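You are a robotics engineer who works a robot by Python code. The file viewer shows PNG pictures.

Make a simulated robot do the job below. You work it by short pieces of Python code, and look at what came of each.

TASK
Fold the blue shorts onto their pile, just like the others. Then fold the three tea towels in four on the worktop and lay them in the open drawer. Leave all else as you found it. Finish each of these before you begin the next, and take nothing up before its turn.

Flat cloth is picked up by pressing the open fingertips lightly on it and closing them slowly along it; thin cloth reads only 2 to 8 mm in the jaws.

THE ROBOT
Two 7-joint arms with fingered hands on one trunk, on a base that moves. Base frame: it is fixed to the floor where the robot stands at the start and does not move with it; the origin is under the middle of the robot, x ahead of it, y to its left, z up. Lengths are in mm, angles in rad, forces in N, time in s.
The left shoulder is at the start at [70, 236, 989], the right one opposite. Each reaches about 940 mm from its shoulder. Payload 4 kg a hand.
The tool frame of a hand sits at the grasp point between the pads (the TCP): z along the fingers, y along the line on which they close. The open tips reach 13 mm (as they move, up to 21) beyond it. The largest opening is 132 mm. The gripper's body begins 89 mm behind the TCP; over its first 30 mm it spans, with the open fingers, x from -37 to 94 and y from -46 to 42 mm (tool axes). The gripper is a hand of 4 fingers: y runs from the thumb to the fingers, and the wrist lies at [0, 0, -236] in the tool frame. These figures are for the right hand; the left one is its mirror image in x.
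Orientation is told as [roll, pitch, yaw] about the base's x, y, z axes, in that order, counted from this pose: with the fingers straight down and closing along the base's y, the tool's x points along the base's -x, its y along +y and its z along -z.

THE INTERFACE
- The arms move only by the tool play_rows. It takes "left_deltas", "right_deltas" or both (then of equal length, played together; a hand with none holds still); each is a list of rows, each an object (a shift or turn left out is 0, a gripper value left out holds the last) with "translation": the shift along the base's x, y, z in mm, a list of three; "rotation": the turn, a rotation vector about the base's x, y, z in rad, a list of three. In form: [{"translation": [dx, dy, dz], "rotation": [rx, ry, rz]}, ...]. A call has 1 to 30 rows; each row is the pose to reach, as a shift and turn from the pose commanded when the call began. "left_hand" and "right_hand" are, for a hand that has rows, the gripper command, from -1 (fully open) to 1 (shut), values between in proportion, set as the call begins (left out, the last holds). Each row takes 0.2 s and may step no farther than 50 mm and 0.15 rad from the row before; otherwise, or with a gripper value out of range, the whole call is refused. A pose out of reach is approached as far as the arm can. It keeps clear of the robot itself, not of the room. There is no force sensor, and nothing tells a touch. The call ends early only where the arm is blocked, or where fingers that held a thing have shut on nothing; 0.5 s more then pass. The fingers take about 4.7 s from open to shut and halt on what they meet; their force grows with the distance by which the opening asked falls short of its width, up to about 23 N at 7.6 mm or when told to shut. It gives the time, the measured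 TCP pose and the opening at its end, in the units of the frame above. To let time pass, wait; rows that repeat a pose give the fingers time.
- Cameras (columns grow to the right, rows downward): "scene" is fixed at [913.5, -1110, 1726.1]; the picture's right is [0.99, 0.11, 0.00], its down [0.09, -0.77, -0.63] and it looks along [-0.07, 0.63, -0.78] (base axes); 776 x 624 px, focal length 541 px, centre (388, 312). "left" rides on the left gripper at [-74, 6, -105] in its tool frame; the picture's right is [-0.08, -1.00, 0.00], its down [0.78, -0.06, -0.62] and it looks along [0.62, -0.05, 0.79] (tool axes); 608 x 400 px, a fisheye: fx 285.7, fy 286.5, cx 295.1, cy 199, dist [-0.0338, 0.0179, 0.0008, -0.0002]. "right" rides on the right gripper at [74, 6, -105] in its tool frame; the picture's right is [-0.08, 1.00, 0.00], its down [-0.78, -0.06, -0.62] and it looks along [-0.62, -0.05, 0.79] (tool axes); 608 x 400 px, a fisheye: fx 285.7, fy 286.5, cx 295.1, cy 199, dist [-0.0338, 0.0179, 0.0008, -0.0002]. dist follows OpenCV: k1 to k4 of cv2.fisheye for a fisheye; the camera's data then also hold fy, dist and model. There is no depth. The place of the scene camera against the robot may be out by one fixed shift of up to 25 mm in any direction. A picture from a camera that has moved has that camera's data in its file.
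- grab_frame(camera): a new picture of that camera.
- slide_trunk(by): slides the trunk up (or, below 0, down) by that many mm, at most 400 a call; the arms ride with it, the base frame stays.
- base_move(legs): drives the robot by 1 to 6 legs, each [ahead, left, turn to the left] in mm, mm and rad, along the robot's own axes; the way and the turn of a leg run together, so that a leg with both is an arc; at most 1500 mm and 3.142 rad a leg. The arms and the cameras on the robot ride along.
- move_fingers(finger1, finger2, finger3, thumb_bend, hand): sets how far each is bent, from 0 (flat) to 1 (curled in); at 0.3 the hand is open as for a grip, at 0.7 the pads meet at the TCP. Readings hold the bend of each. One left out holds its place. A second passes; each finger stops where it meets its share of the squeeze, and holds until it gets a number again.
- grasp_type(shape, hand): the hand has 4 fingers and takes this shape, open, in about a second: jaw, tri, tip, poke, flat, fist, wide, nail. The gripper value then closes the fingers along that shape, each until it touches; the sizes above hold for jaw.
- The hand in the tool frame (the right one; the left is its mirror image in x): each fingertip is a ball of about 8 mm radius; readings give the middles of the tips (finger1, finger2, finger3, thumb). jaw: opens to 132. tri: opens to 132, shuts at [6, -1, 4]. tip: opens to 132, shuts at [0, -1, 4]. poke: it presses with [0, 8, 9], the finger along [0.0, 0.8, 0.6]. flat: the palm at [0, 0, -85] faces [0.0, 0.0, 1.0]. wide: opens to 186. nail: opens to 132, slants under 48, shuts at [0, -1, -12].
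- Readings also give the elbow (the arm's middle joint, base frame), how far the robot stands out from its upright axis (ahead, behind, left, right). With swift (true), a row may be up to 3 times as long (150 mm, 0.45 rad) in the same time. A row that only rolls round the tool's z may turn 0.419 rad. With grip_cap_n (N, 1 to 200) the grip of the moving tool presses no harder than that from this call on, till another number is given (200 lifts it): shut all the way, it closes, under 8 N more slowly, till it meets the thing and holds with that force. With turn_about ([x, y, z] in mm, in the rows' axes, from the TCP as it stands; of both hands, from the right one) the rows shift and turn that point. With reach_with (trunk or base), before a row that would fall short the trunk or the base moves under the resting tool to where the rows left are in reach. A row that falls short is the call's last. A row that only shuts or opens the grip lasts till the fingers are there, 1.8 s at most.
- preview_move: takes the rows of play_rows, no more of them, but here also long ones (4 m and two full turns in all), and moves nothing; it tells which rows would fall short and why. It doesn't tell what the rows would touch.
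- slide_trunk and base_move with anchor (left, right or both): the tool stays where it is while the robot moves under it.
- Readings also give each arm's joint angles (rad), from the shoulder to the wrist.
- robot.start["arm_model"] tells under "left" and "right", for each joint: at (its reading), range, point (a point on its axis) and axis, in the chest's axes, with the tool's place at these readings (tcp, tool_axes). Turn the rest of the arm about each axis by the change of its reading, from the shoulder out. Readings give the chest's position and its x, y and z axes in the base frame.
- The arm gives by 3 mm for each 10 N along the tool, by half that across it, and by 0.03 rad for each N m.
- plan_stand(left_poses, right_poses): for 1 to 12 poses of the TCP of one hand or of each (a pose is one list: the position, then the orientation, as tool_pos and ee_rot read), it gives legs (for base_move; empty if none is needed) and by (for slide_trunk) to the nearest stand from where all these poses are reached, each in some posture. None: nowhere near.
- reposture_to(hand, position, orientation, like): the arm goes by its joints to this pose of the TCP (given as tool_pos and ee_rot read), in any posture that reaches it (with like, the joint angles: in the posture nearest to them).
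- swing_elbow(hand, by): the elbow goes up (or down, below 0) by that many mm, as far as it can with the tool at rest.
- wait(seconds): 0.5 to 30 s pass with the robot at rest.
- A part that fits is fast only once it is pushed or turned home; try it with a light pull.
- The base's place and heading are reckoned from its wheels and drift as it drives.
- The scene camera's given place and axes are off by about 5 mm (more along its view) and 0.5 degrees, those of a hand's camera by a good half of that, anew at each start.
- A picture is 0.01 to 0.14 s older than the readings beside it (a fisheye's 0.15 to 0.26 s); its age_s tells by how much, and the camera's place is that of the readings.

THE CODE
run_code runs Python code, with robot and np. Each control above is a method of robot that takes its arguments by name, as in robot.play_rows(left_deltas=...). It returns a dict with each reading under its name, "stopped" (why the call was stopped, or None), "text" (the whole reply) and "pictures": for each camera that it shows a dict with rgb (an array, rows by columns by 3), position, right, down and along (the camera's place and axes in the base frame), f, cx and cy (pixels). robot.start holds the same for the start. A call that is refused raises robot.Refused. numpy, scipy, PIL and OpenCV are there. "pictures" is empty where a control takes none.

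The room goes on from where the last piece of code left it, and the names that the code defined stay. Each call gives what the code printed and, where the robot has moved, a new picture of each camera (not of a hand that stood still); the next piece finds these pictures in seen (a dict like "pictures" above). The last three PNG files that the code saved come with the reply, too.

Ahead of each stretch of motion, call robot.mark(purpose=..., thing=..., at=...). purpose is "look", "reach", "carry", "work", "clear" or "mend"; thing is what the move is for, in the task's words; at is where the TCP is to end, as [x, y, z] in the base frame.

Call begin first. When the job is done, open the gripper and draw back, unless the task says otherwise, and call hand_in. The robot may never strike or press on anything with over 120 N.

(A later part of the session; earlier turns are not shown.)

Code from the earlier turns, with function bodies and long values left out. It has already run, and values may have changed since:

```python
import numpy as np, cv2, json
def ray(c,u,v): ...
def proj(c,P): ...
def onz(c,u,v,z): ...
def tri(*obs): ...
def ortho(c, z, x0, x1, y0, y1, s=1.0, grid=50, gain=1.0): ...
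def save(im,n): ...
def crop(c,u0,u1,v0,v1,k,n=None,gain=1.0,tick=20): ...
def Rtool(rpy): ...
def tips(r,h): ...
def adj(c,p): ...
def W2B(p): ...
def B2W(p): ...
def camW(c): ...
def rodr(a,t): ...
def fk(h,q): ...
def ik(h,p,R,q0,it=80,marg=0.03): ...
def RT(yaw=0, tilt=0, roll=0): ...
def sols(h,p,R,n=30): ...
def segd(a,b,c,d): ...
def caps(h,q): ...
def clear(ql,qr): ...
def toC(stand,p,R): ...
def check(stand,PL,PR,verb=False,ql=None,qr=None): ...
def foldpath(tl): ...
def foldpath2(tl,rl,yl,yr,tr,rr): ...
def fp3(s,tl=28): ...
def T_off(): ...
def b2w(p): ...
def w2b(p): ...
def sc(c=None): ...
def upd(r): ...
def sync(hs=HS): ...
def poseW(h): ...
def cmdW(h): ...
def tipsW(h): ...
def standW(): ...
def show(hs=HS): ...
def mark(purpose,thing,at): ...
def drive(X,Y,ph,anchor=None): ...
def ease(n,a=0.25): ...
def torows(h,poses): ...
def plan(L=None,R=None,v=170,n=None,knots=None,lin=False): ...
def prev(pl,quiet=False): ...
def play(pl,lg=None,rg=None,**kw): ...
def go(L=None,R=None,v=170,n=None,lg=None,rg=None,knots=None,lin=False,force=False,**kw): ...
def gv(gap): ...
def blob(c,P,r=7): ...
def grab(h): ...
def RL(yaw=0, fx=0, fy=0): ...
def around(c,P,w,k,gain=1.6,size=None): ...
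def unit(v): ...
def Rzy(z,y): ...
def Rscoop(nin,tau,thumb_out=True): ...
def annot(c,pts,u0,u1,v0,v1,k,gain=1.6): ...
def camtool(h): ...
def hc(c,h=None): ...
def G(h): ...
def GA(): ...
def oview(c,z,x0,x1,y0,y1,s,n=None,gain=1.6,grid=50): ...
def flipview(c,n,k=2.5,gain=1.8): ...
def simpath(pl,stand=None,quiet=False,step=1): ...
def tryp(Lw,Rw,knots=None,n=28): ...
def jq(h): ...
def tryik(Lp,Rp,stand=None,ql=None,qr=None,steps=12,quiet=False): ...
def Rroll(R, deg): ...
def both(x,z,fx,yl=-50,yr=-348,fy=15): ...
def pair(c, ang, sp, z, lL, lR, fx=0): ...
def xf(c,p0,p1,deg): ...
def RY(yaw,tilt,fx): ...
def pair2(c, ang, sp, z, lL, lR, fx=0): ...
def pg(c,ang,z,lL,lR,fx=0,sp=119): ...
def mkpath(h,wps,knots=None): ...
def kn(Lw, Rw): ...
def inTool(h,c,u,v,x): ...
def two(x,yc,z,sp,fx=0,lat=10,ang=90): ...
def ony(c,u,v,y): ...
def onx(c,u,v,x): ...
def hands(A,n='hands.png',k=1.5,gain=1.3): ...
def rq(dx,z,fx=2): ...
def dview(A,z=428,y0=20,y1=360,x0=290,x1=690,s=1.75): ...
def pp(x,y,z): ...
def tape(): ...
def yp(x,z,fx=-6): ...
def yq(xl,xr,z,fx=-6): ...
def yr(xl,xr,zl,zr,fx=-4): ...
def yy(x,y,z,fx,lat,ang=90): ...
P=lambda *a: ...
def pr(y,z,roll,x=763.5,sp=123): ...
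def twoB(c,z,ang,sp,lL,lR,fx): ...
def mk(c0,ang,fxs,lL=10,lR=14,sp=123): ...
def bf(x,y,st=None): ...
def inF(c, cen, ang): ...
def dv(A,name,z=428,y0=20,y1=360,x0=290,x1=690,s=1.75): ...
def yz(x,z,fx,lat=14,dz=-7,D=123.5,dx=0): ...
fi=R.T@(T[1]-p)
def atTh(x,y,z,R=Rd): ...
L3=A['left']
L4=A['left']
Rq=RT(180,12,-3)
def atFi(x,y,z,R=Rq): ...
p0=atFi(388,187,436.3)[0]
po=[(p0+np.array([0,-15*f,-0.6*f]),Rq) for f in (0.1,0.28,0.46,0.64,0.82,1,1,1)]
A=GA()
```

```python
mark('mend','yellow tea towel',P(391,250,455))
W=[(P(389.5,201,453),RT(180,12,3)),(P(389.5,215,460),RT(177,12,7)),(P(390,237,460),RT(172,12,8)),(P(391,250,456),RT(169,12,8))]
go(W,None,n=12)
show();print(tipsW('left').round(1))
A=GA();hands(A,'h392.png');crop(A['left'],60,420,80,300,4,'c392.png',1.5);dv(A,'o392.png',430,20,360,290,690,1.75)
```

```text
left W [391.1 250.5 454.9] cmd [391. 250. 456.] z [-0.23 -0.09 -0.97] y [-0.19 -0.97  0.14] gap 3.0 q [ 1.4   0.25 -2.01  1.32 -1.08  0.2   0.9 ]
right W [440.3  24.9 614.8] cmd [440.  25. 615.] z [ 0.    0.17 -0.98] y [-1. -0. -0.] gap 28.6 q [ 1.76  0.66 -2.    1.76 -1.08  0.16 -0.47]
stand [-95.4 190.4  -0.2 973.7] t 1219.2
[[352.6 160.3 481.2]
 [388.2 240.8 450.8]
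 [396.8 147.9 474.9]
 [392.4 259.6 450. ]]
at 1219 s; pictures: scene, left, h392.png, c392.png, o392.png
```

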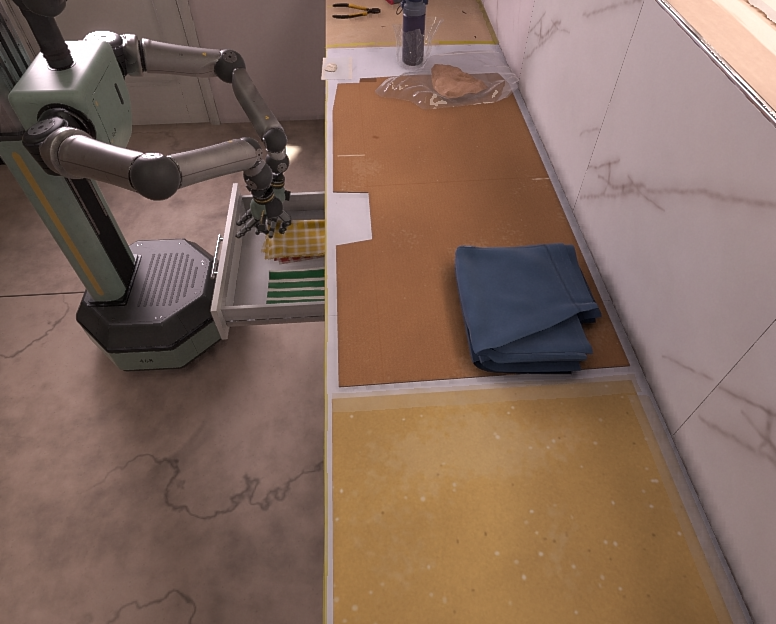

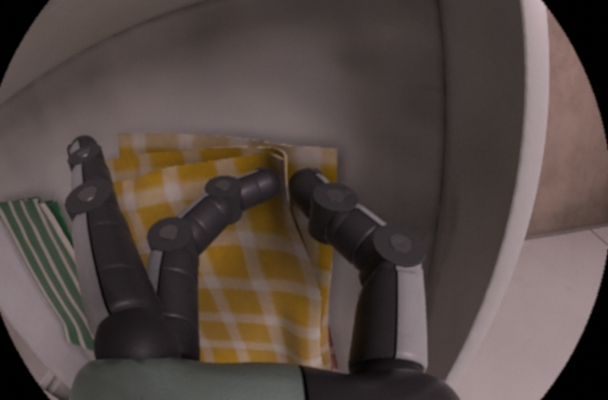

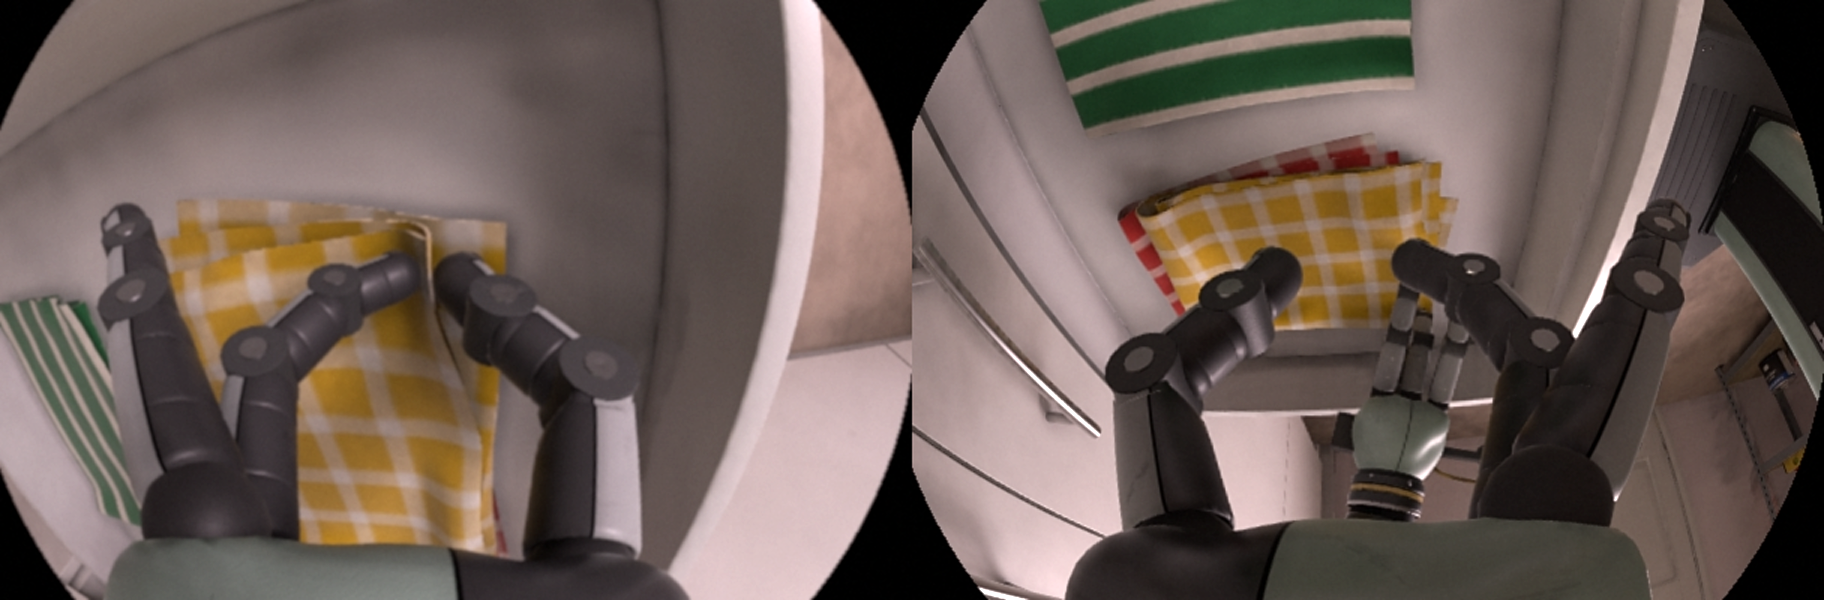

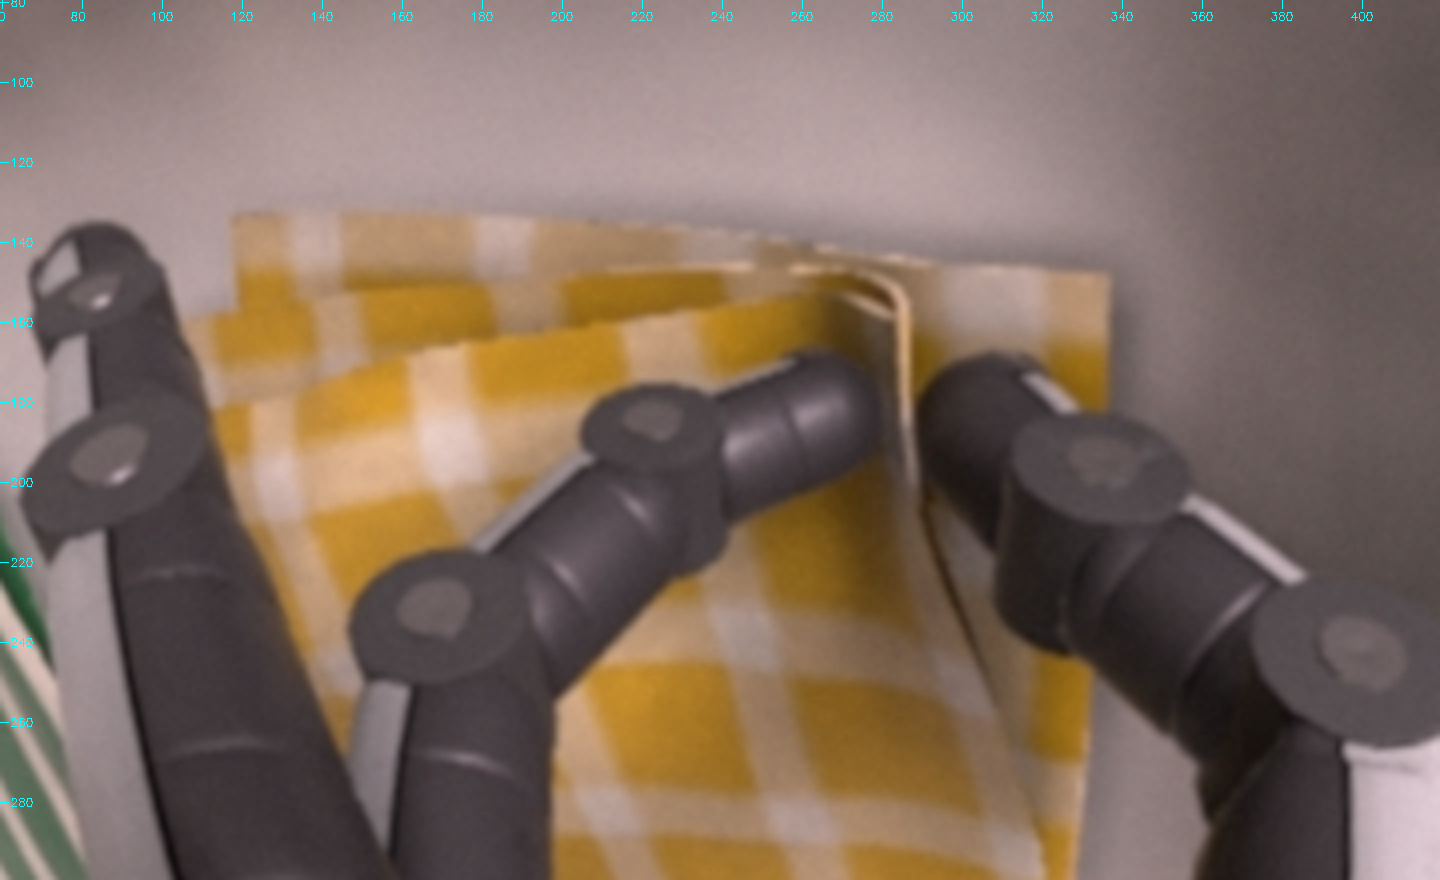

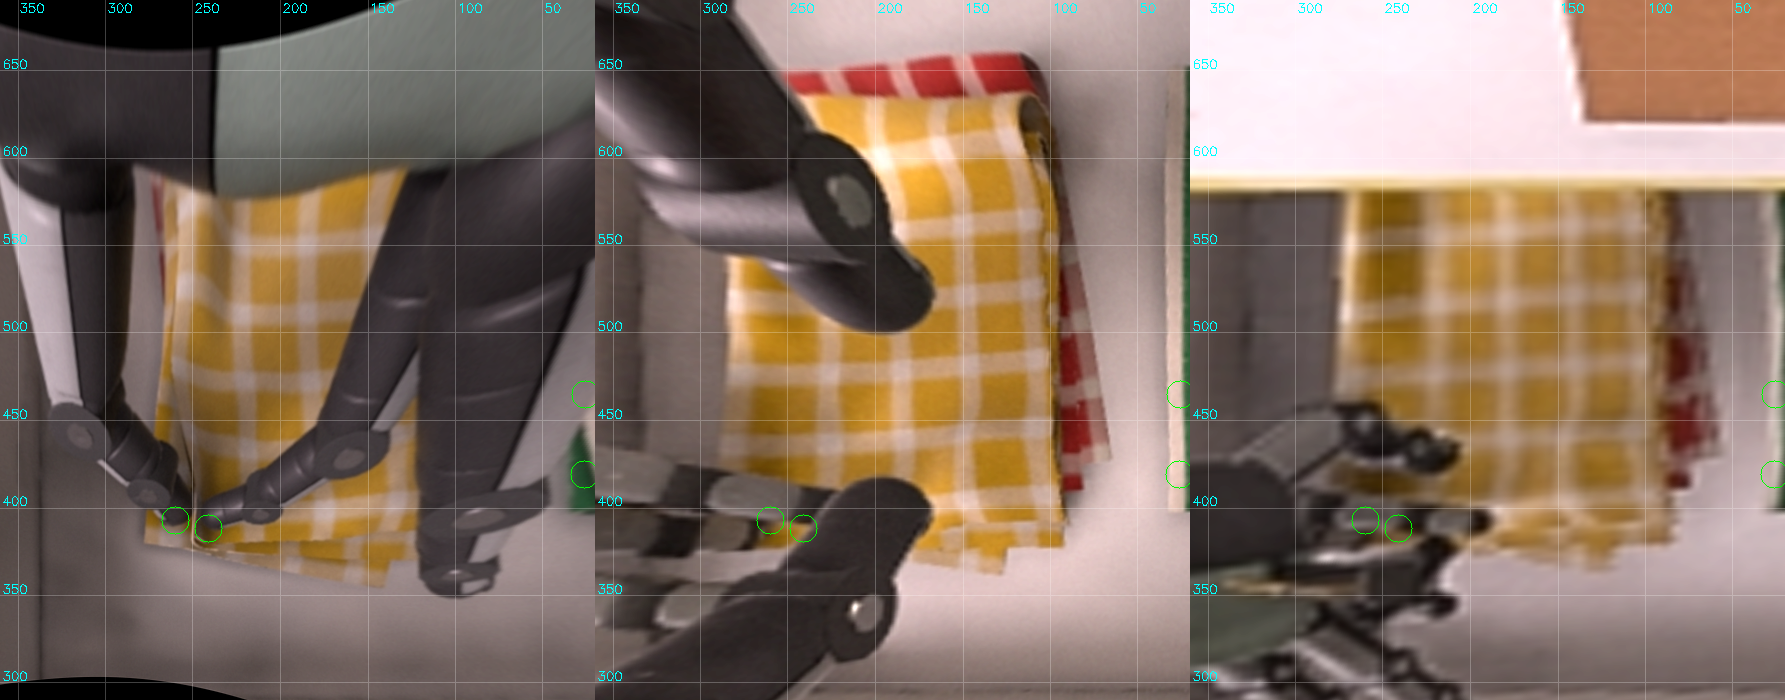

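```python
mark('clear','yellow tea towel',P(420,250,610))
R0=RT(169,12,8)
po=[(P(391.5,253,456),R0),(P(392,256,457),R0),(P(392,258,461),R0),(P(392,258,470),R0),(P(393,257,487),RT(170,11,7))]
play({'left':po},lg=gv(36))
go([(P(400,250,545),RT(174,6,3)),(P(415,245,600),RT(178,2,0))],None,n=7)
show()
A=GA();hands(A,'h393.png');crop(A['left'],100,420,0,270,4,'c393.png',1.3);dv(A,'o393.png',435,20,360,290,690,1.75)
```

```text
left W [414.9 245.5 599.2] cmd [415. 245. 600.] z [-0.04 -0.   -1.  ] y [-0.04 -1.    0.  ] gap 35.4 q [ 1.72  0.28 -1.96  1.65 -1.21  0.15  1.32]
right W [440.4  25.  614.6] cmd [440.  25. 615.] z [ 0.    0.18 -0.98] y [-1. -0. -0.] gap 28.6 q [ 1.76  0.66 -2.    1.76 -1.08  0.17 -0.47]
stand [-95.4 190.4  -0.2 971.3] t 1222.5
at 1222 s; pictures: scene, left, h393.png, c393.png, o393.png
```

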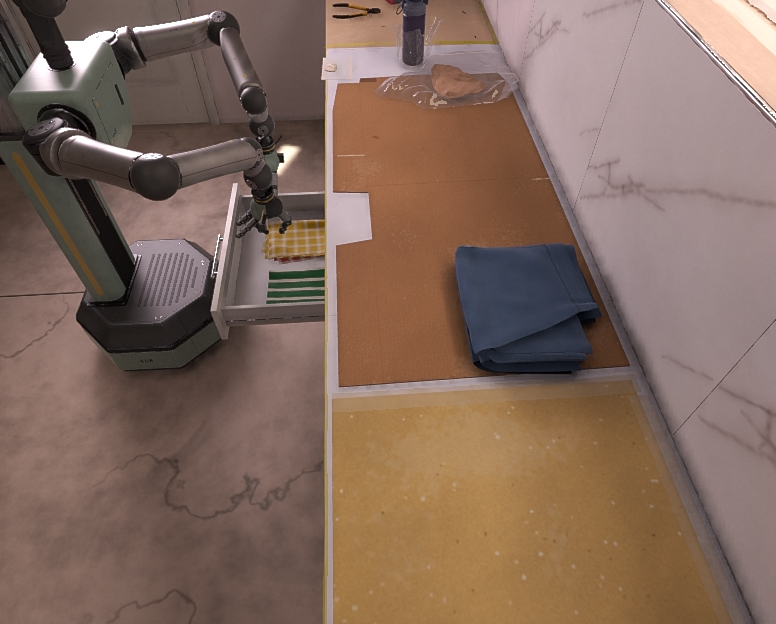

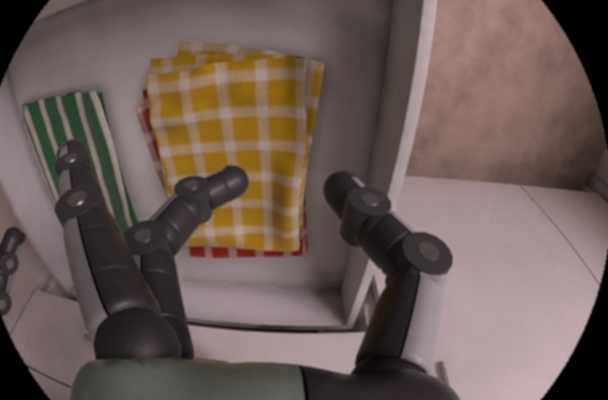

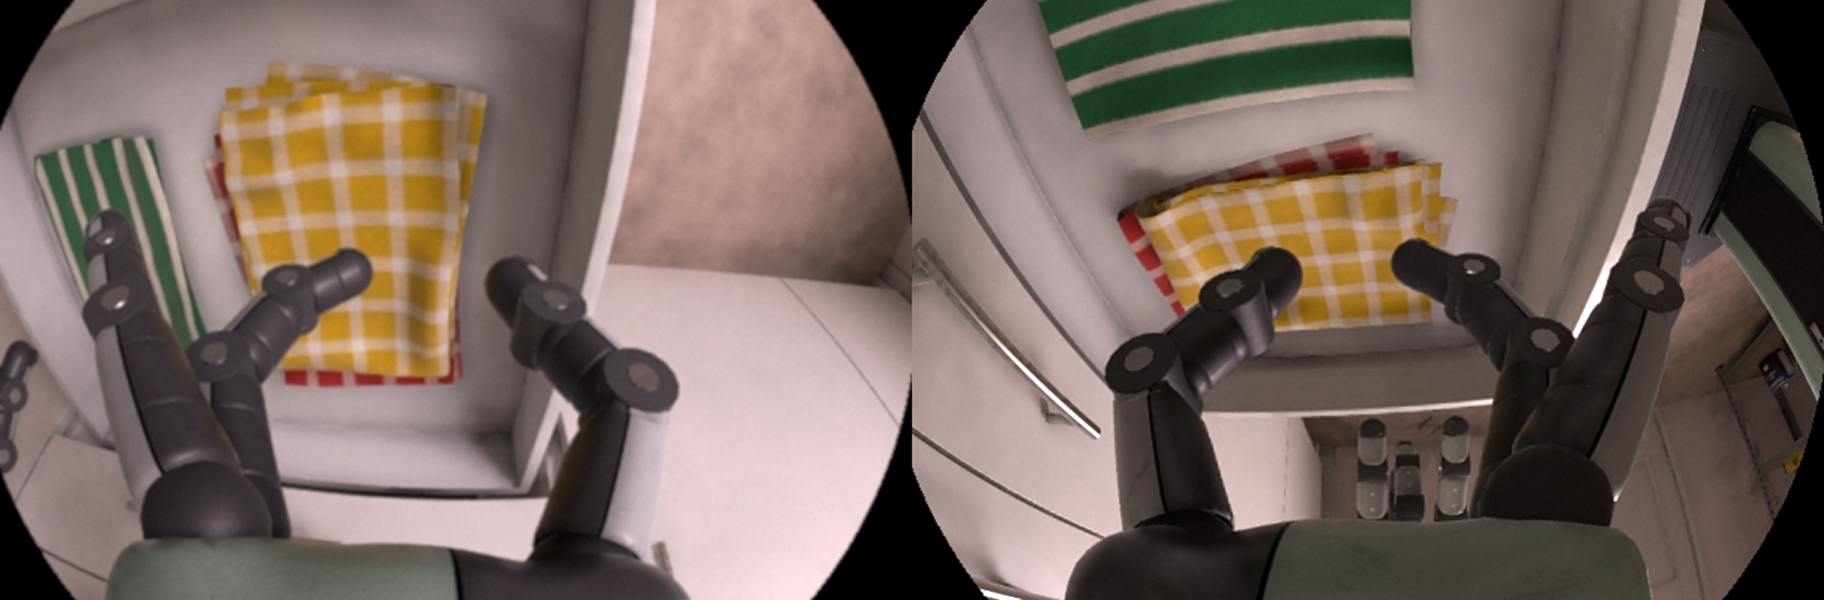

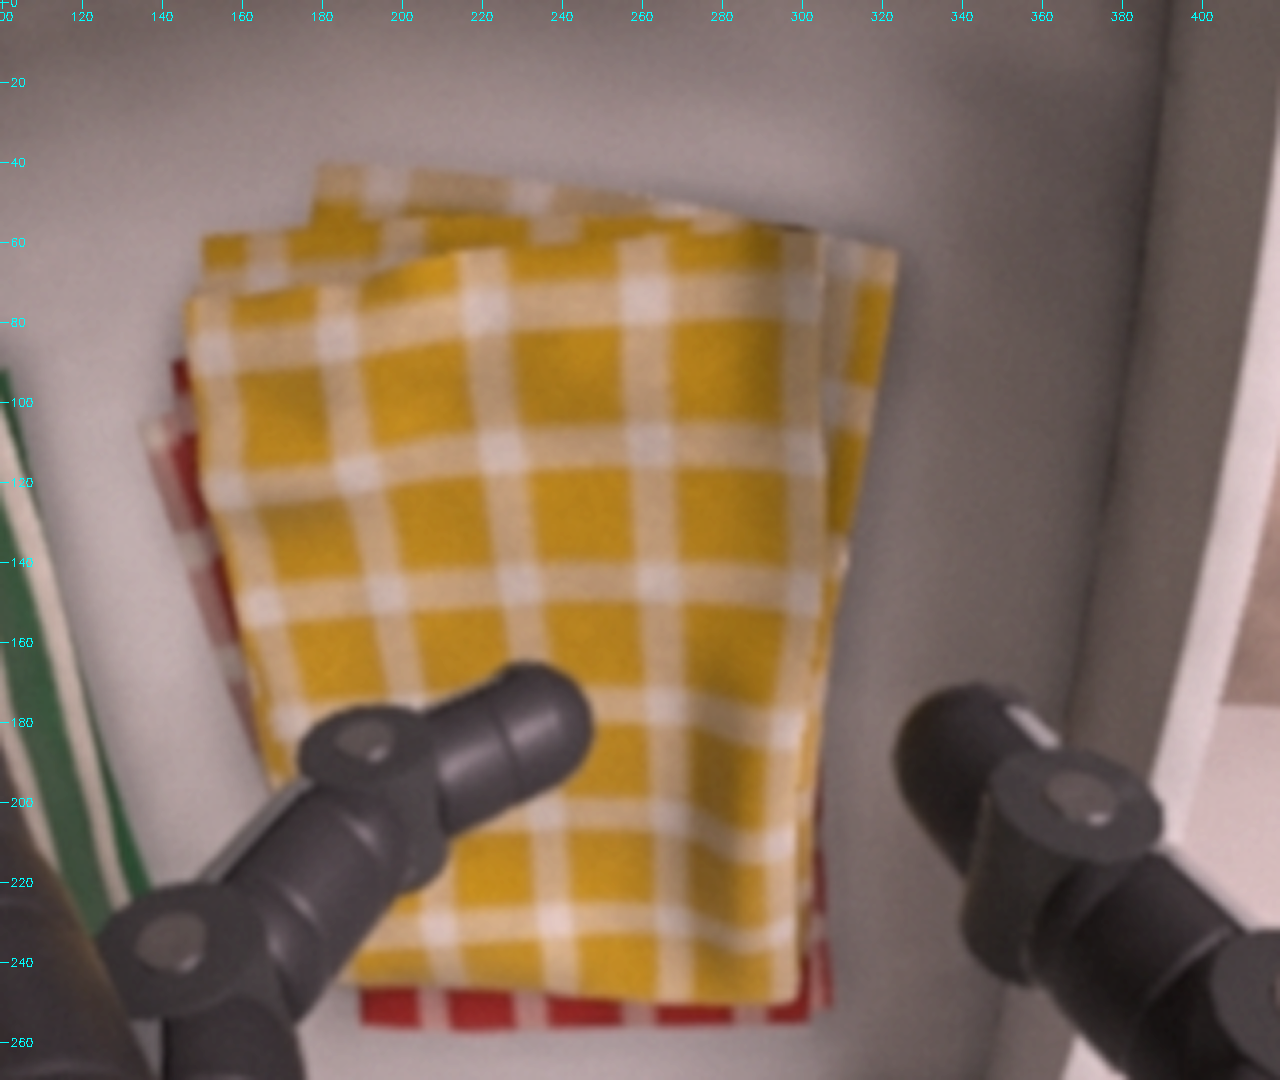

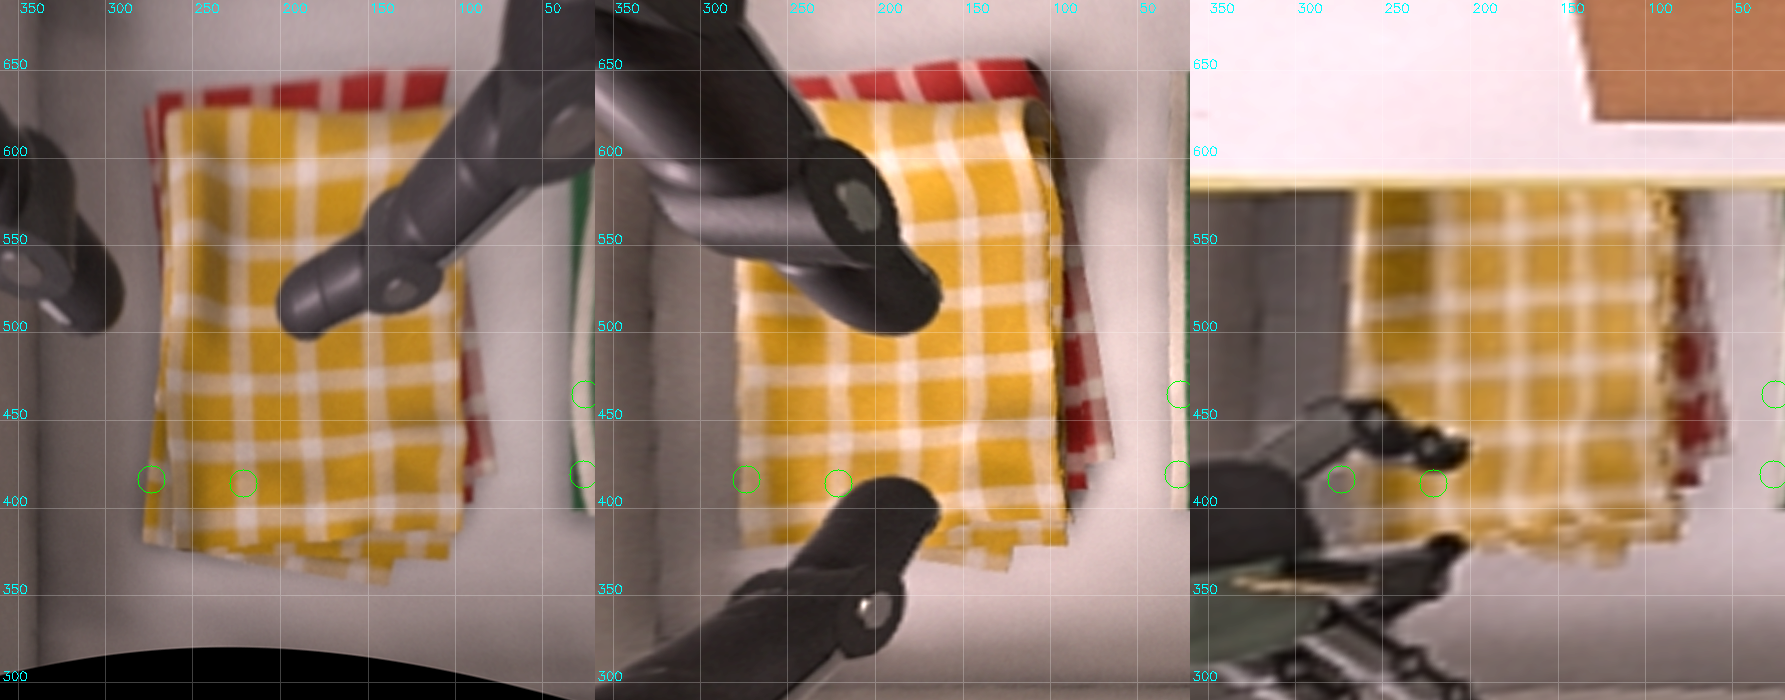

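```python
L5,R5=A['left'],A['right']
crop(R5,270,380,80,170,11,'c394.png',1.6)
crop(R5,120,260,90,220,8,'c395.png',1.9)
print('outF',tri((L5,146,74),(R5,340.5,119)))
print('inF',tri((L5,150,58.5),(R5,353,109)))
print('inT',tri((L5,179.5,40),(R5,364,132)))
print('outT',onz(R5,340,107,423))
print('tubeT',onz(L5,324,62,430),'tubeF',onz(L5,305,57,441))
```

```text
outF (array([388.9, 100.6, 439.2]), [3.6, 3.6])
inF (array([373.3,  98.2, 422.6]), [2.1, 2.1])
inT (array([357.4, 133.5, 420.4]), [1.9, 1.9])
outT [390.83570073  95.1941182  423.        ]
tubeT [380.62204097 279.11683203 430.        ] tubeF [375.27676041 260.27474601 441.        ]
at 1222 s; pictures: c394.png, c395.png
```

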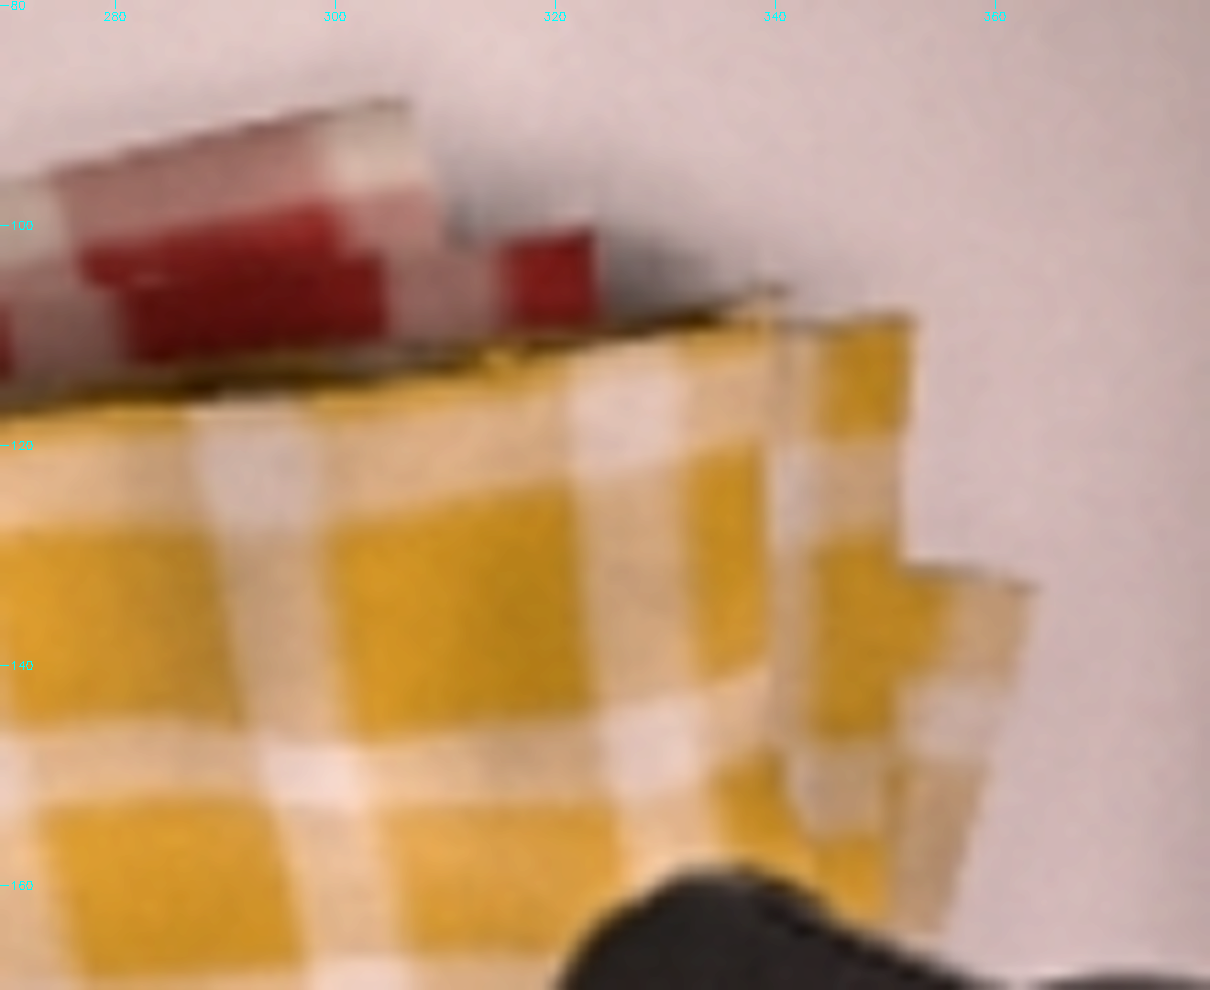

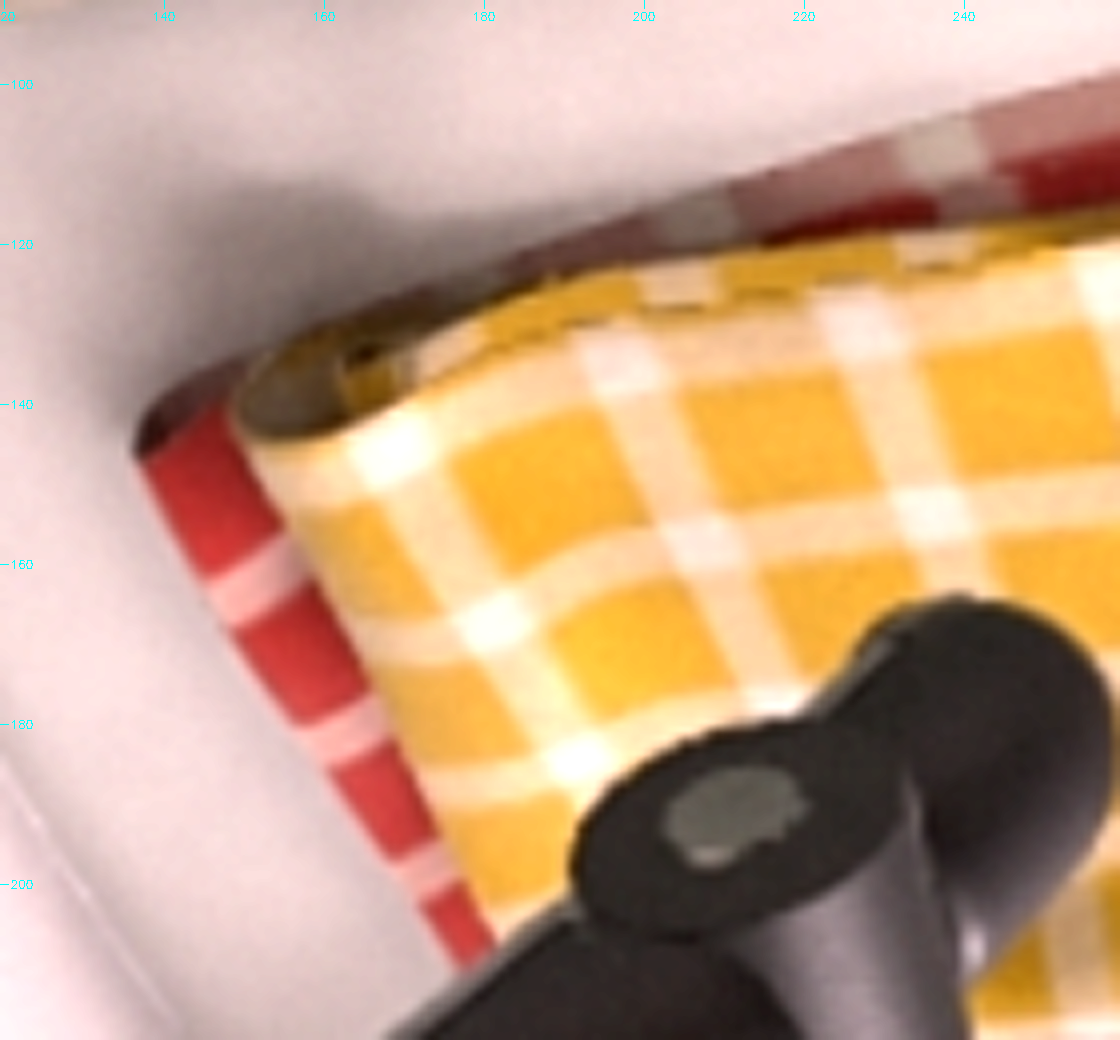

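```python
def pin(F,T,zF,zT,tilt=2):
    F=np.array([*F,zF],float);T=np.array([*T,zT],float);d=F-T
    yaw=np.degrees(np.arctan2(-d[0],d[1]))%360;roll=np.degrees(np.arctan2(d[2]+1.0,np.hypot(d[0],d[1])))
    R=RT(yaw,tilt,roll);return ((F+T)/2-R@np.array([-0.2,-0.4,4.7]),R),np.linalg.norm(d)-16,yaw
F=(396,104)
h0,g0,y0=pin(F,(363,143),454,452);h1,g1,y1=pin(F,(366,119),432.5,430.7);print(g0,y0,g1,y1)
Lw=[(P(392,165,530),RT(203,2,2)),h0];Rw=[(P(432,-45,645),RY(90,10,0)),(P(425,-85,660),RY(90,10,0))]
q=tryik(Lw+[h1],Rw+[Rw[-1]])
print([j['range'] for j in robot.start['arm_model']['left']['joints']] if 'joints' in robot.start['arm_model']['left'] else robot.start['arm_model']['left'].keys())
print(tryp(Lw+[h1],Rw+[Rw[-1]],n=16))
```

```text
35.12729212465687 220.2363583092738 17.589284005468173 243.43494882292202
[np.float64(0.0), np.float64(0.1)] clr 140 [ 1.53  0.1  -1.93  1.49 -1.16  0.01  1.79] [ 1.85  0.81 -2.03  1.78 -1.14  0.24 -0.61]
[np.float64(0.2), np.float64(0.0)] clr 149 [ 1.36 -0.01 -1.95  1.32 -1.09 -0.11  2.04] [ 1.9   0.91 -2.05  1.79 -1.18  0.27 -0.69]
[np.float64(0.1), np.float64(0.0)] clr 140 [ 1.27 -0.03 -1.9   1.26 -1.1  -0.23  2.39] [ 1.9   0.91 -2.05  1.79 -1.18  0.27 -0.69]
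dict_keys(['at', 'range', 'point', 'axis', 'slides', 'tcp', 'tool_axes'])
n 16 every row is in reach
True
at 1222 s; pictures: scene
```

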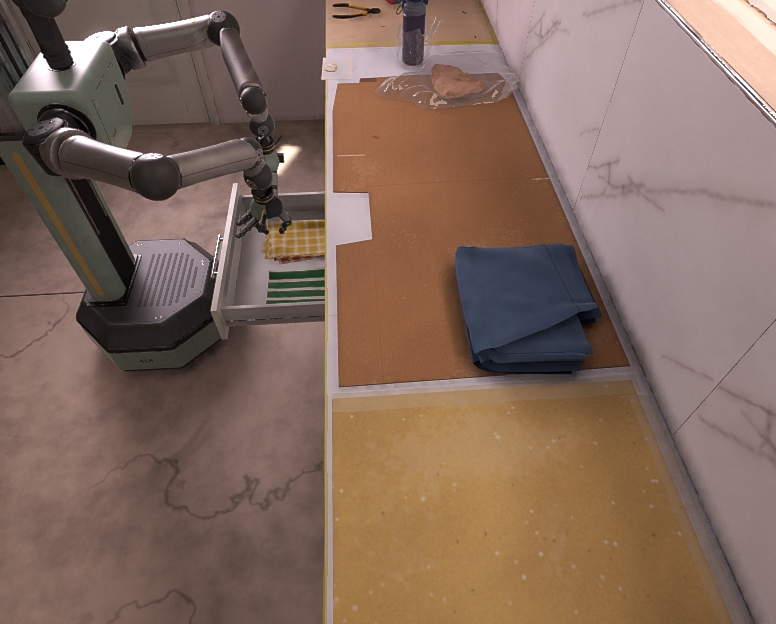

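```python
mark('mend','yellow tea towel',h0[0])
go(Lw,Rw,n=11,knots=kn(Lw,Rw))
show();print(tipsW('left').round(1))
A=GA();hands(A,'h396.png');im=oview(A['left'],423,320,460,40,220,6,'o396.png',1.5,10)
```

```text
left W [380.  124.1 456.5] cmd [379.9 123.6 457.7] z [ 0.01 -0.06 -1.  ] y [ 0.65 -0.76  0.06] gap 35.4 q [ 1.35  0.   -1.94  1.35 -1.1  -0.13  2.05]
right W [425.4 -85.7 659.7] cmd [425. -85. 660.] z [ 0.01  0.18 -0.98] y [-1.   -0.   -0.01] gap 28.6 q [ 1.9   0.92 -2.04  1.82 -1.18  0.24 -0.68]
stand [-95.4 190.4  -0.2 972.3] t 1225.2
[[427.4  32.3 473.6]
 [396.1 104.9 452.8]
 [463.8  61.  473.2]
 [362.2 145.2 450.9]]
at 1225 s; pictures: scene, right, left, h396.png, o396.png
```

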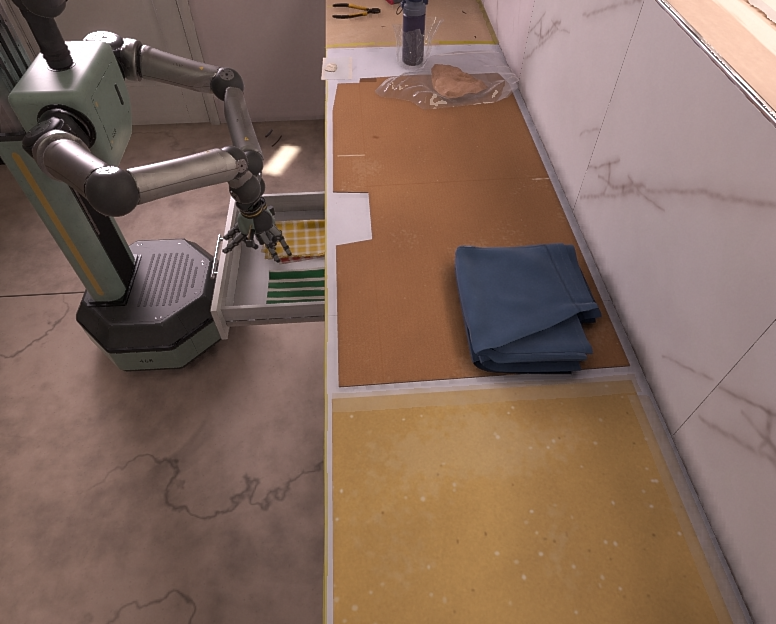

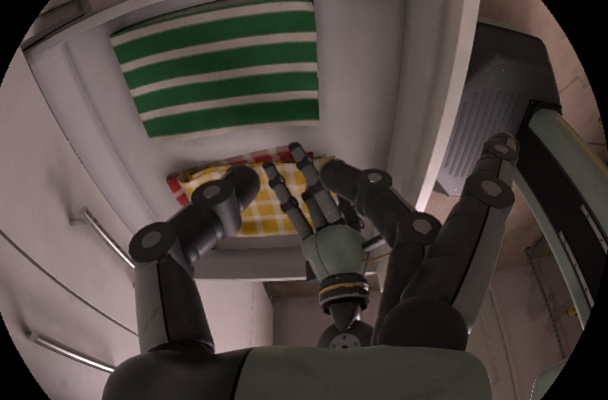

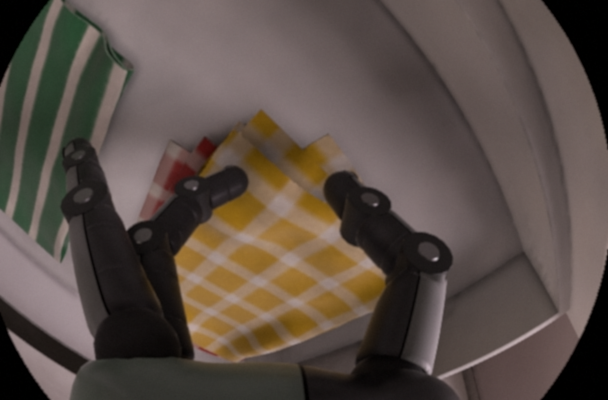

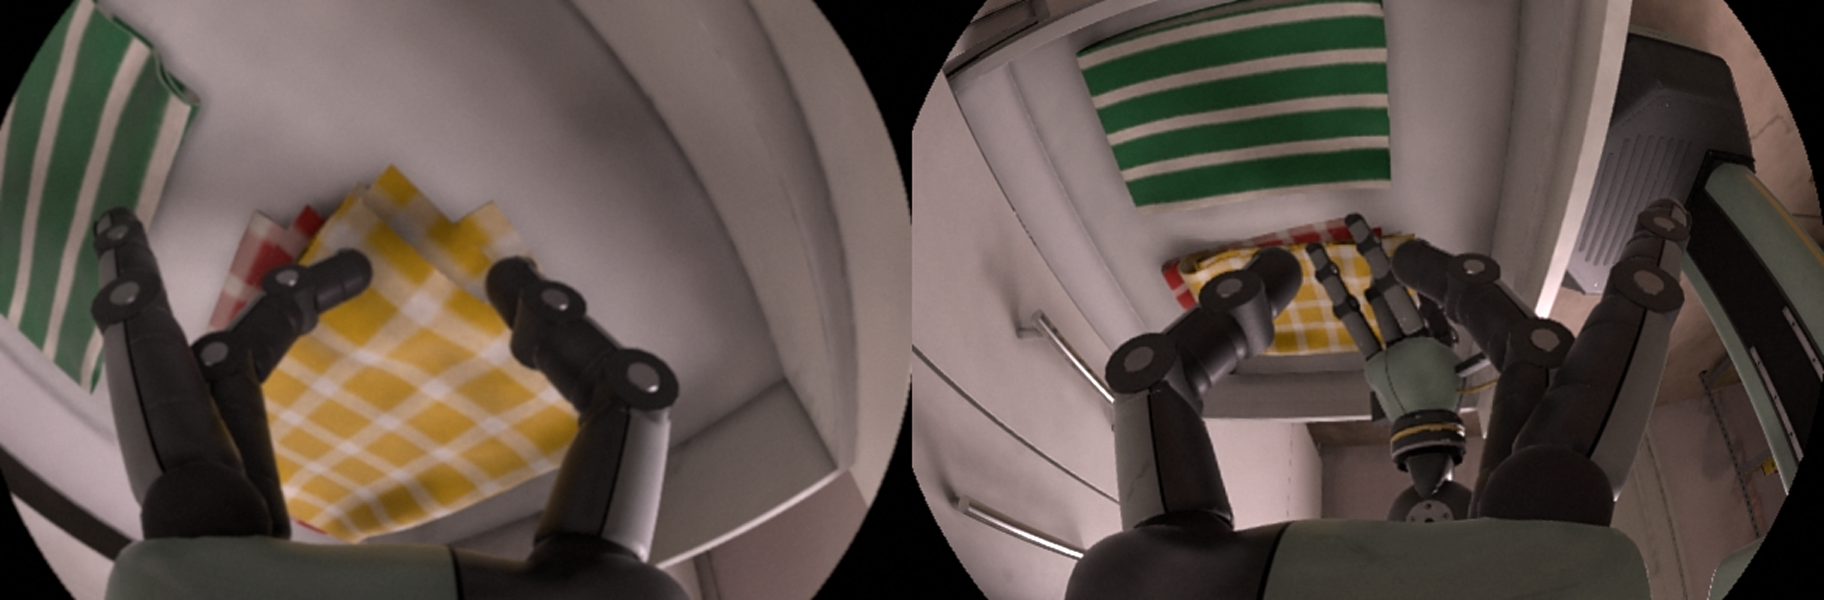

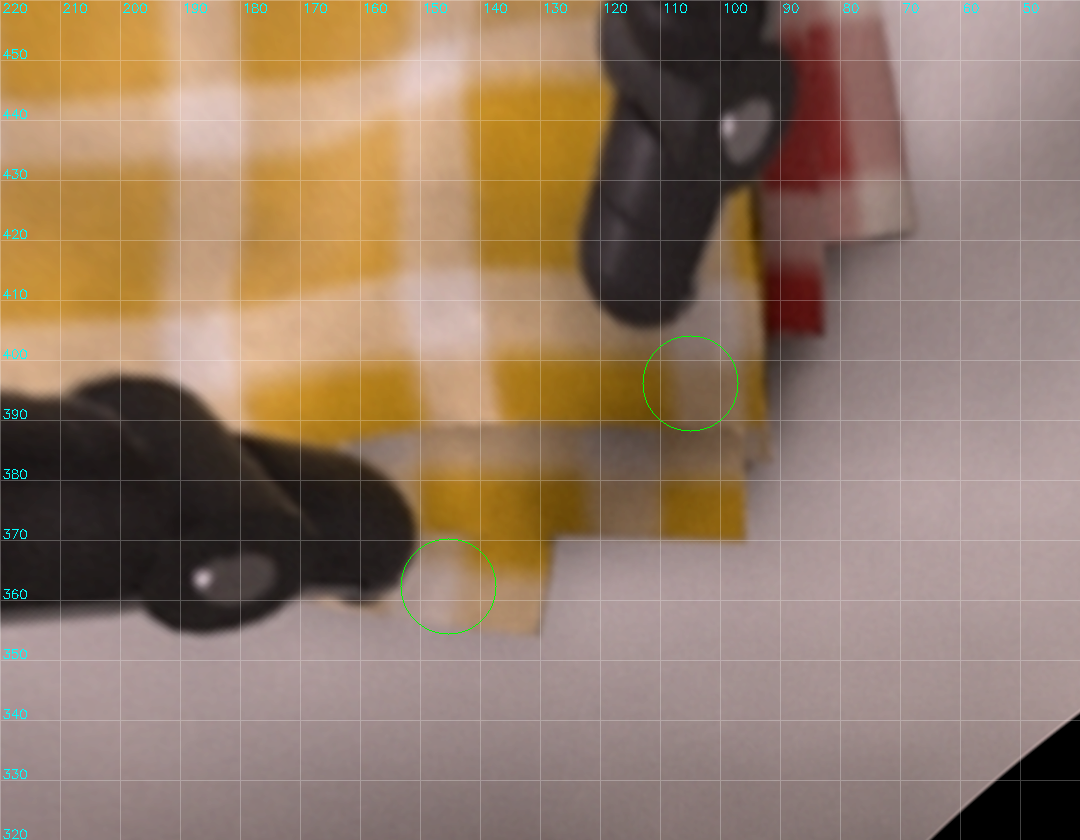

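```python
F=(394,102)
h0,g0,y0=pin(F,(361.5,141.5),432.6,430.9);print(g0,y0)
go([h0],None,n=4)
show();print(tipsW('left').round(1))
A=GA();crop(A['left'],130,420,80,280,4,'c397.png',1.5)
```

```text
35.179976553335784 219.4470289669632
left W [378.8 122.4 436.9] cmd [378.1 121.9 436.5] z [ 0.01 -0.06 -1.  ] y [ 0.63 -0.77  0.05] gap 35.9 q [ 1.32 -0.02 -1.96  1.29 -1.07 -0.14  2.01]
right W [425.2 -85.2 660. ] cmd [425. -85. 660.] z [ 0.01  0.17 -0.98] y [-1.   -0.   -0.01] gap 28.6 q [ 1.9   0.92 -2.04  1.82 -1.18  0.24 -0.68]
stand [-95.4 190.5  -0.2 972.5] t 1226.3
[[424.7  29.7 453.5]
 [394.7 102.9 433.1]
 [461.6  57.8 453.2]
 [361.5 143.8 431.5]]
at 1226 s; pictures: scene, left, c397.png
```

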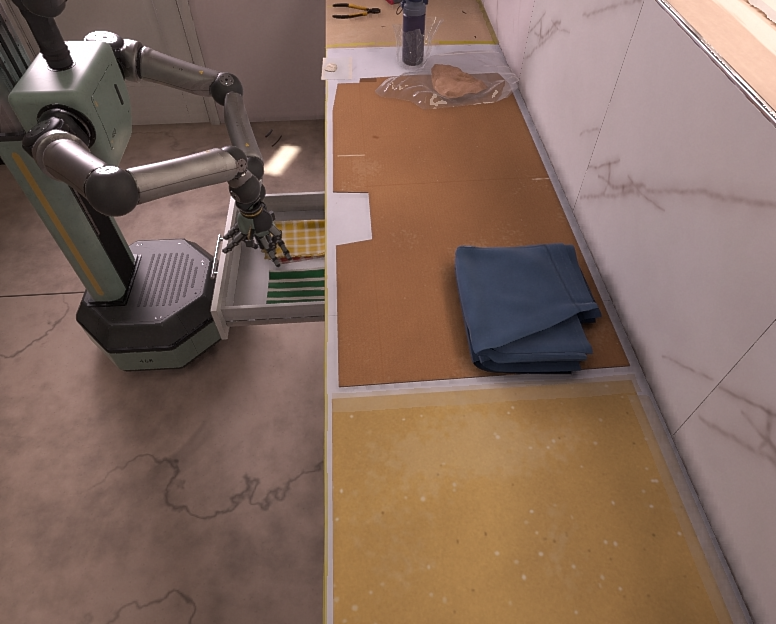

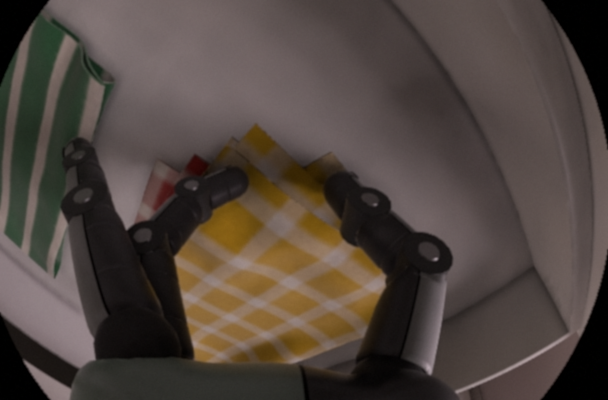

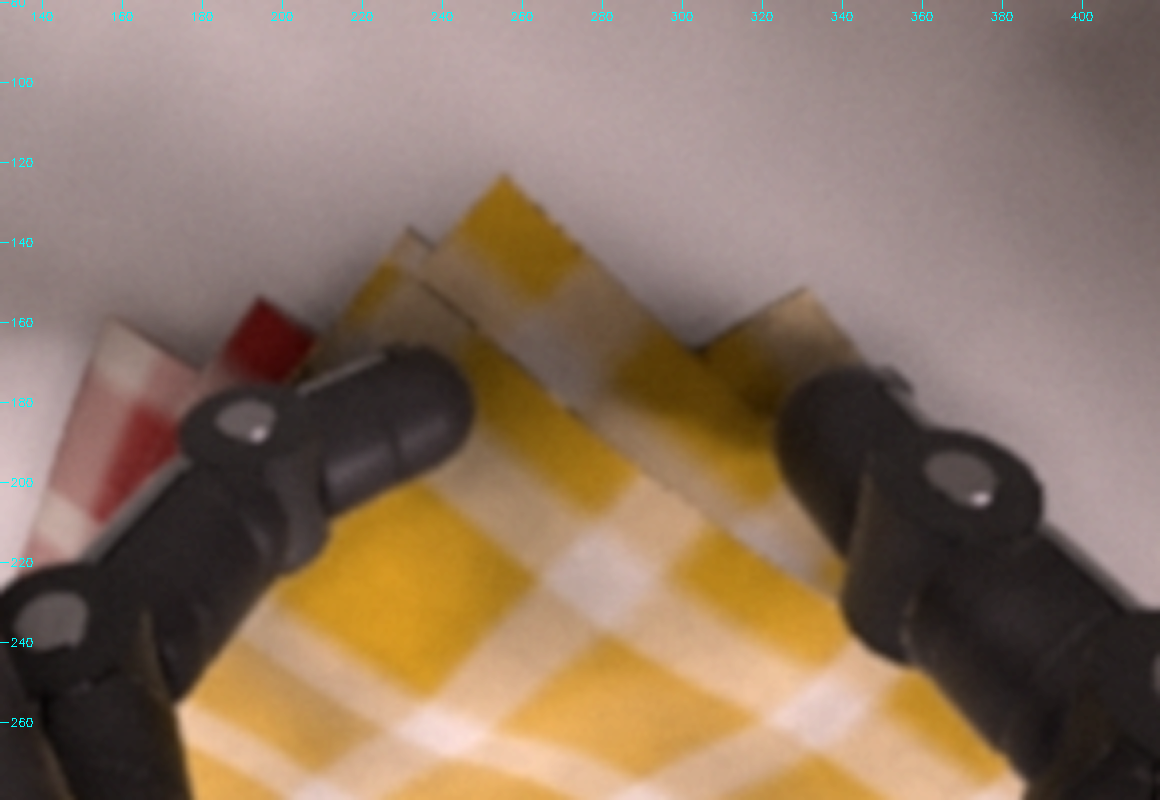

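```python
def st_(f): return pin(F,(361.5+2.5*f,141.5-26*f),432.2,430.6)
mark('mend','yellow tea towel',st_(1)[0][0])
for fs in ((0.27,0.55),(0.78,1.0)):
    play({'left':[st_(f)[0] for f in fs]},lg=gv(st_(fs[-1])[1]))
    print(tipsW('left').round(1)[[1,3]])
show()
A=GA();crop(A['left'],130,420,80,280,4,'c398.png',1.5);im=oview(A['left'],423,320,480,40,300,4.5,'o398.png',1.5,20)
```

```text
STOPPED stopped in row 2 (left hand): the held thing left the tool; the commanded pose is now the measured one
[[391.5 103.9 432.5]
 [365.6 125.1 431. ]]
[[390.9 104.8 433. ]
 [366.4 115.  433.5]]
left W [379.1 109.7 436.1] cmd [379.2 109.1 436.1] z [ 0.05 -0.06 -1.  ] y [ 0.91 -0.41  0.07] gap 15.9 q [ 1.24 -0.01 -1.85  1.28 -1.13 -0.27  2.43]
right W [425.3 -85.5 659.8] cmd [425. -85. 660.] z [ 0.01  0.17 -0.98] y [-1.   -0.   -0.01] gap 28.6 q [ 1.9   0.92 -2.04  1.82 -1.18  0.24 -0.68]
stand [-95.4 190.4  -0.2 972.3] t 1228.8
at 1229 s; pictures: scene, left, c398.png, o398.png
```

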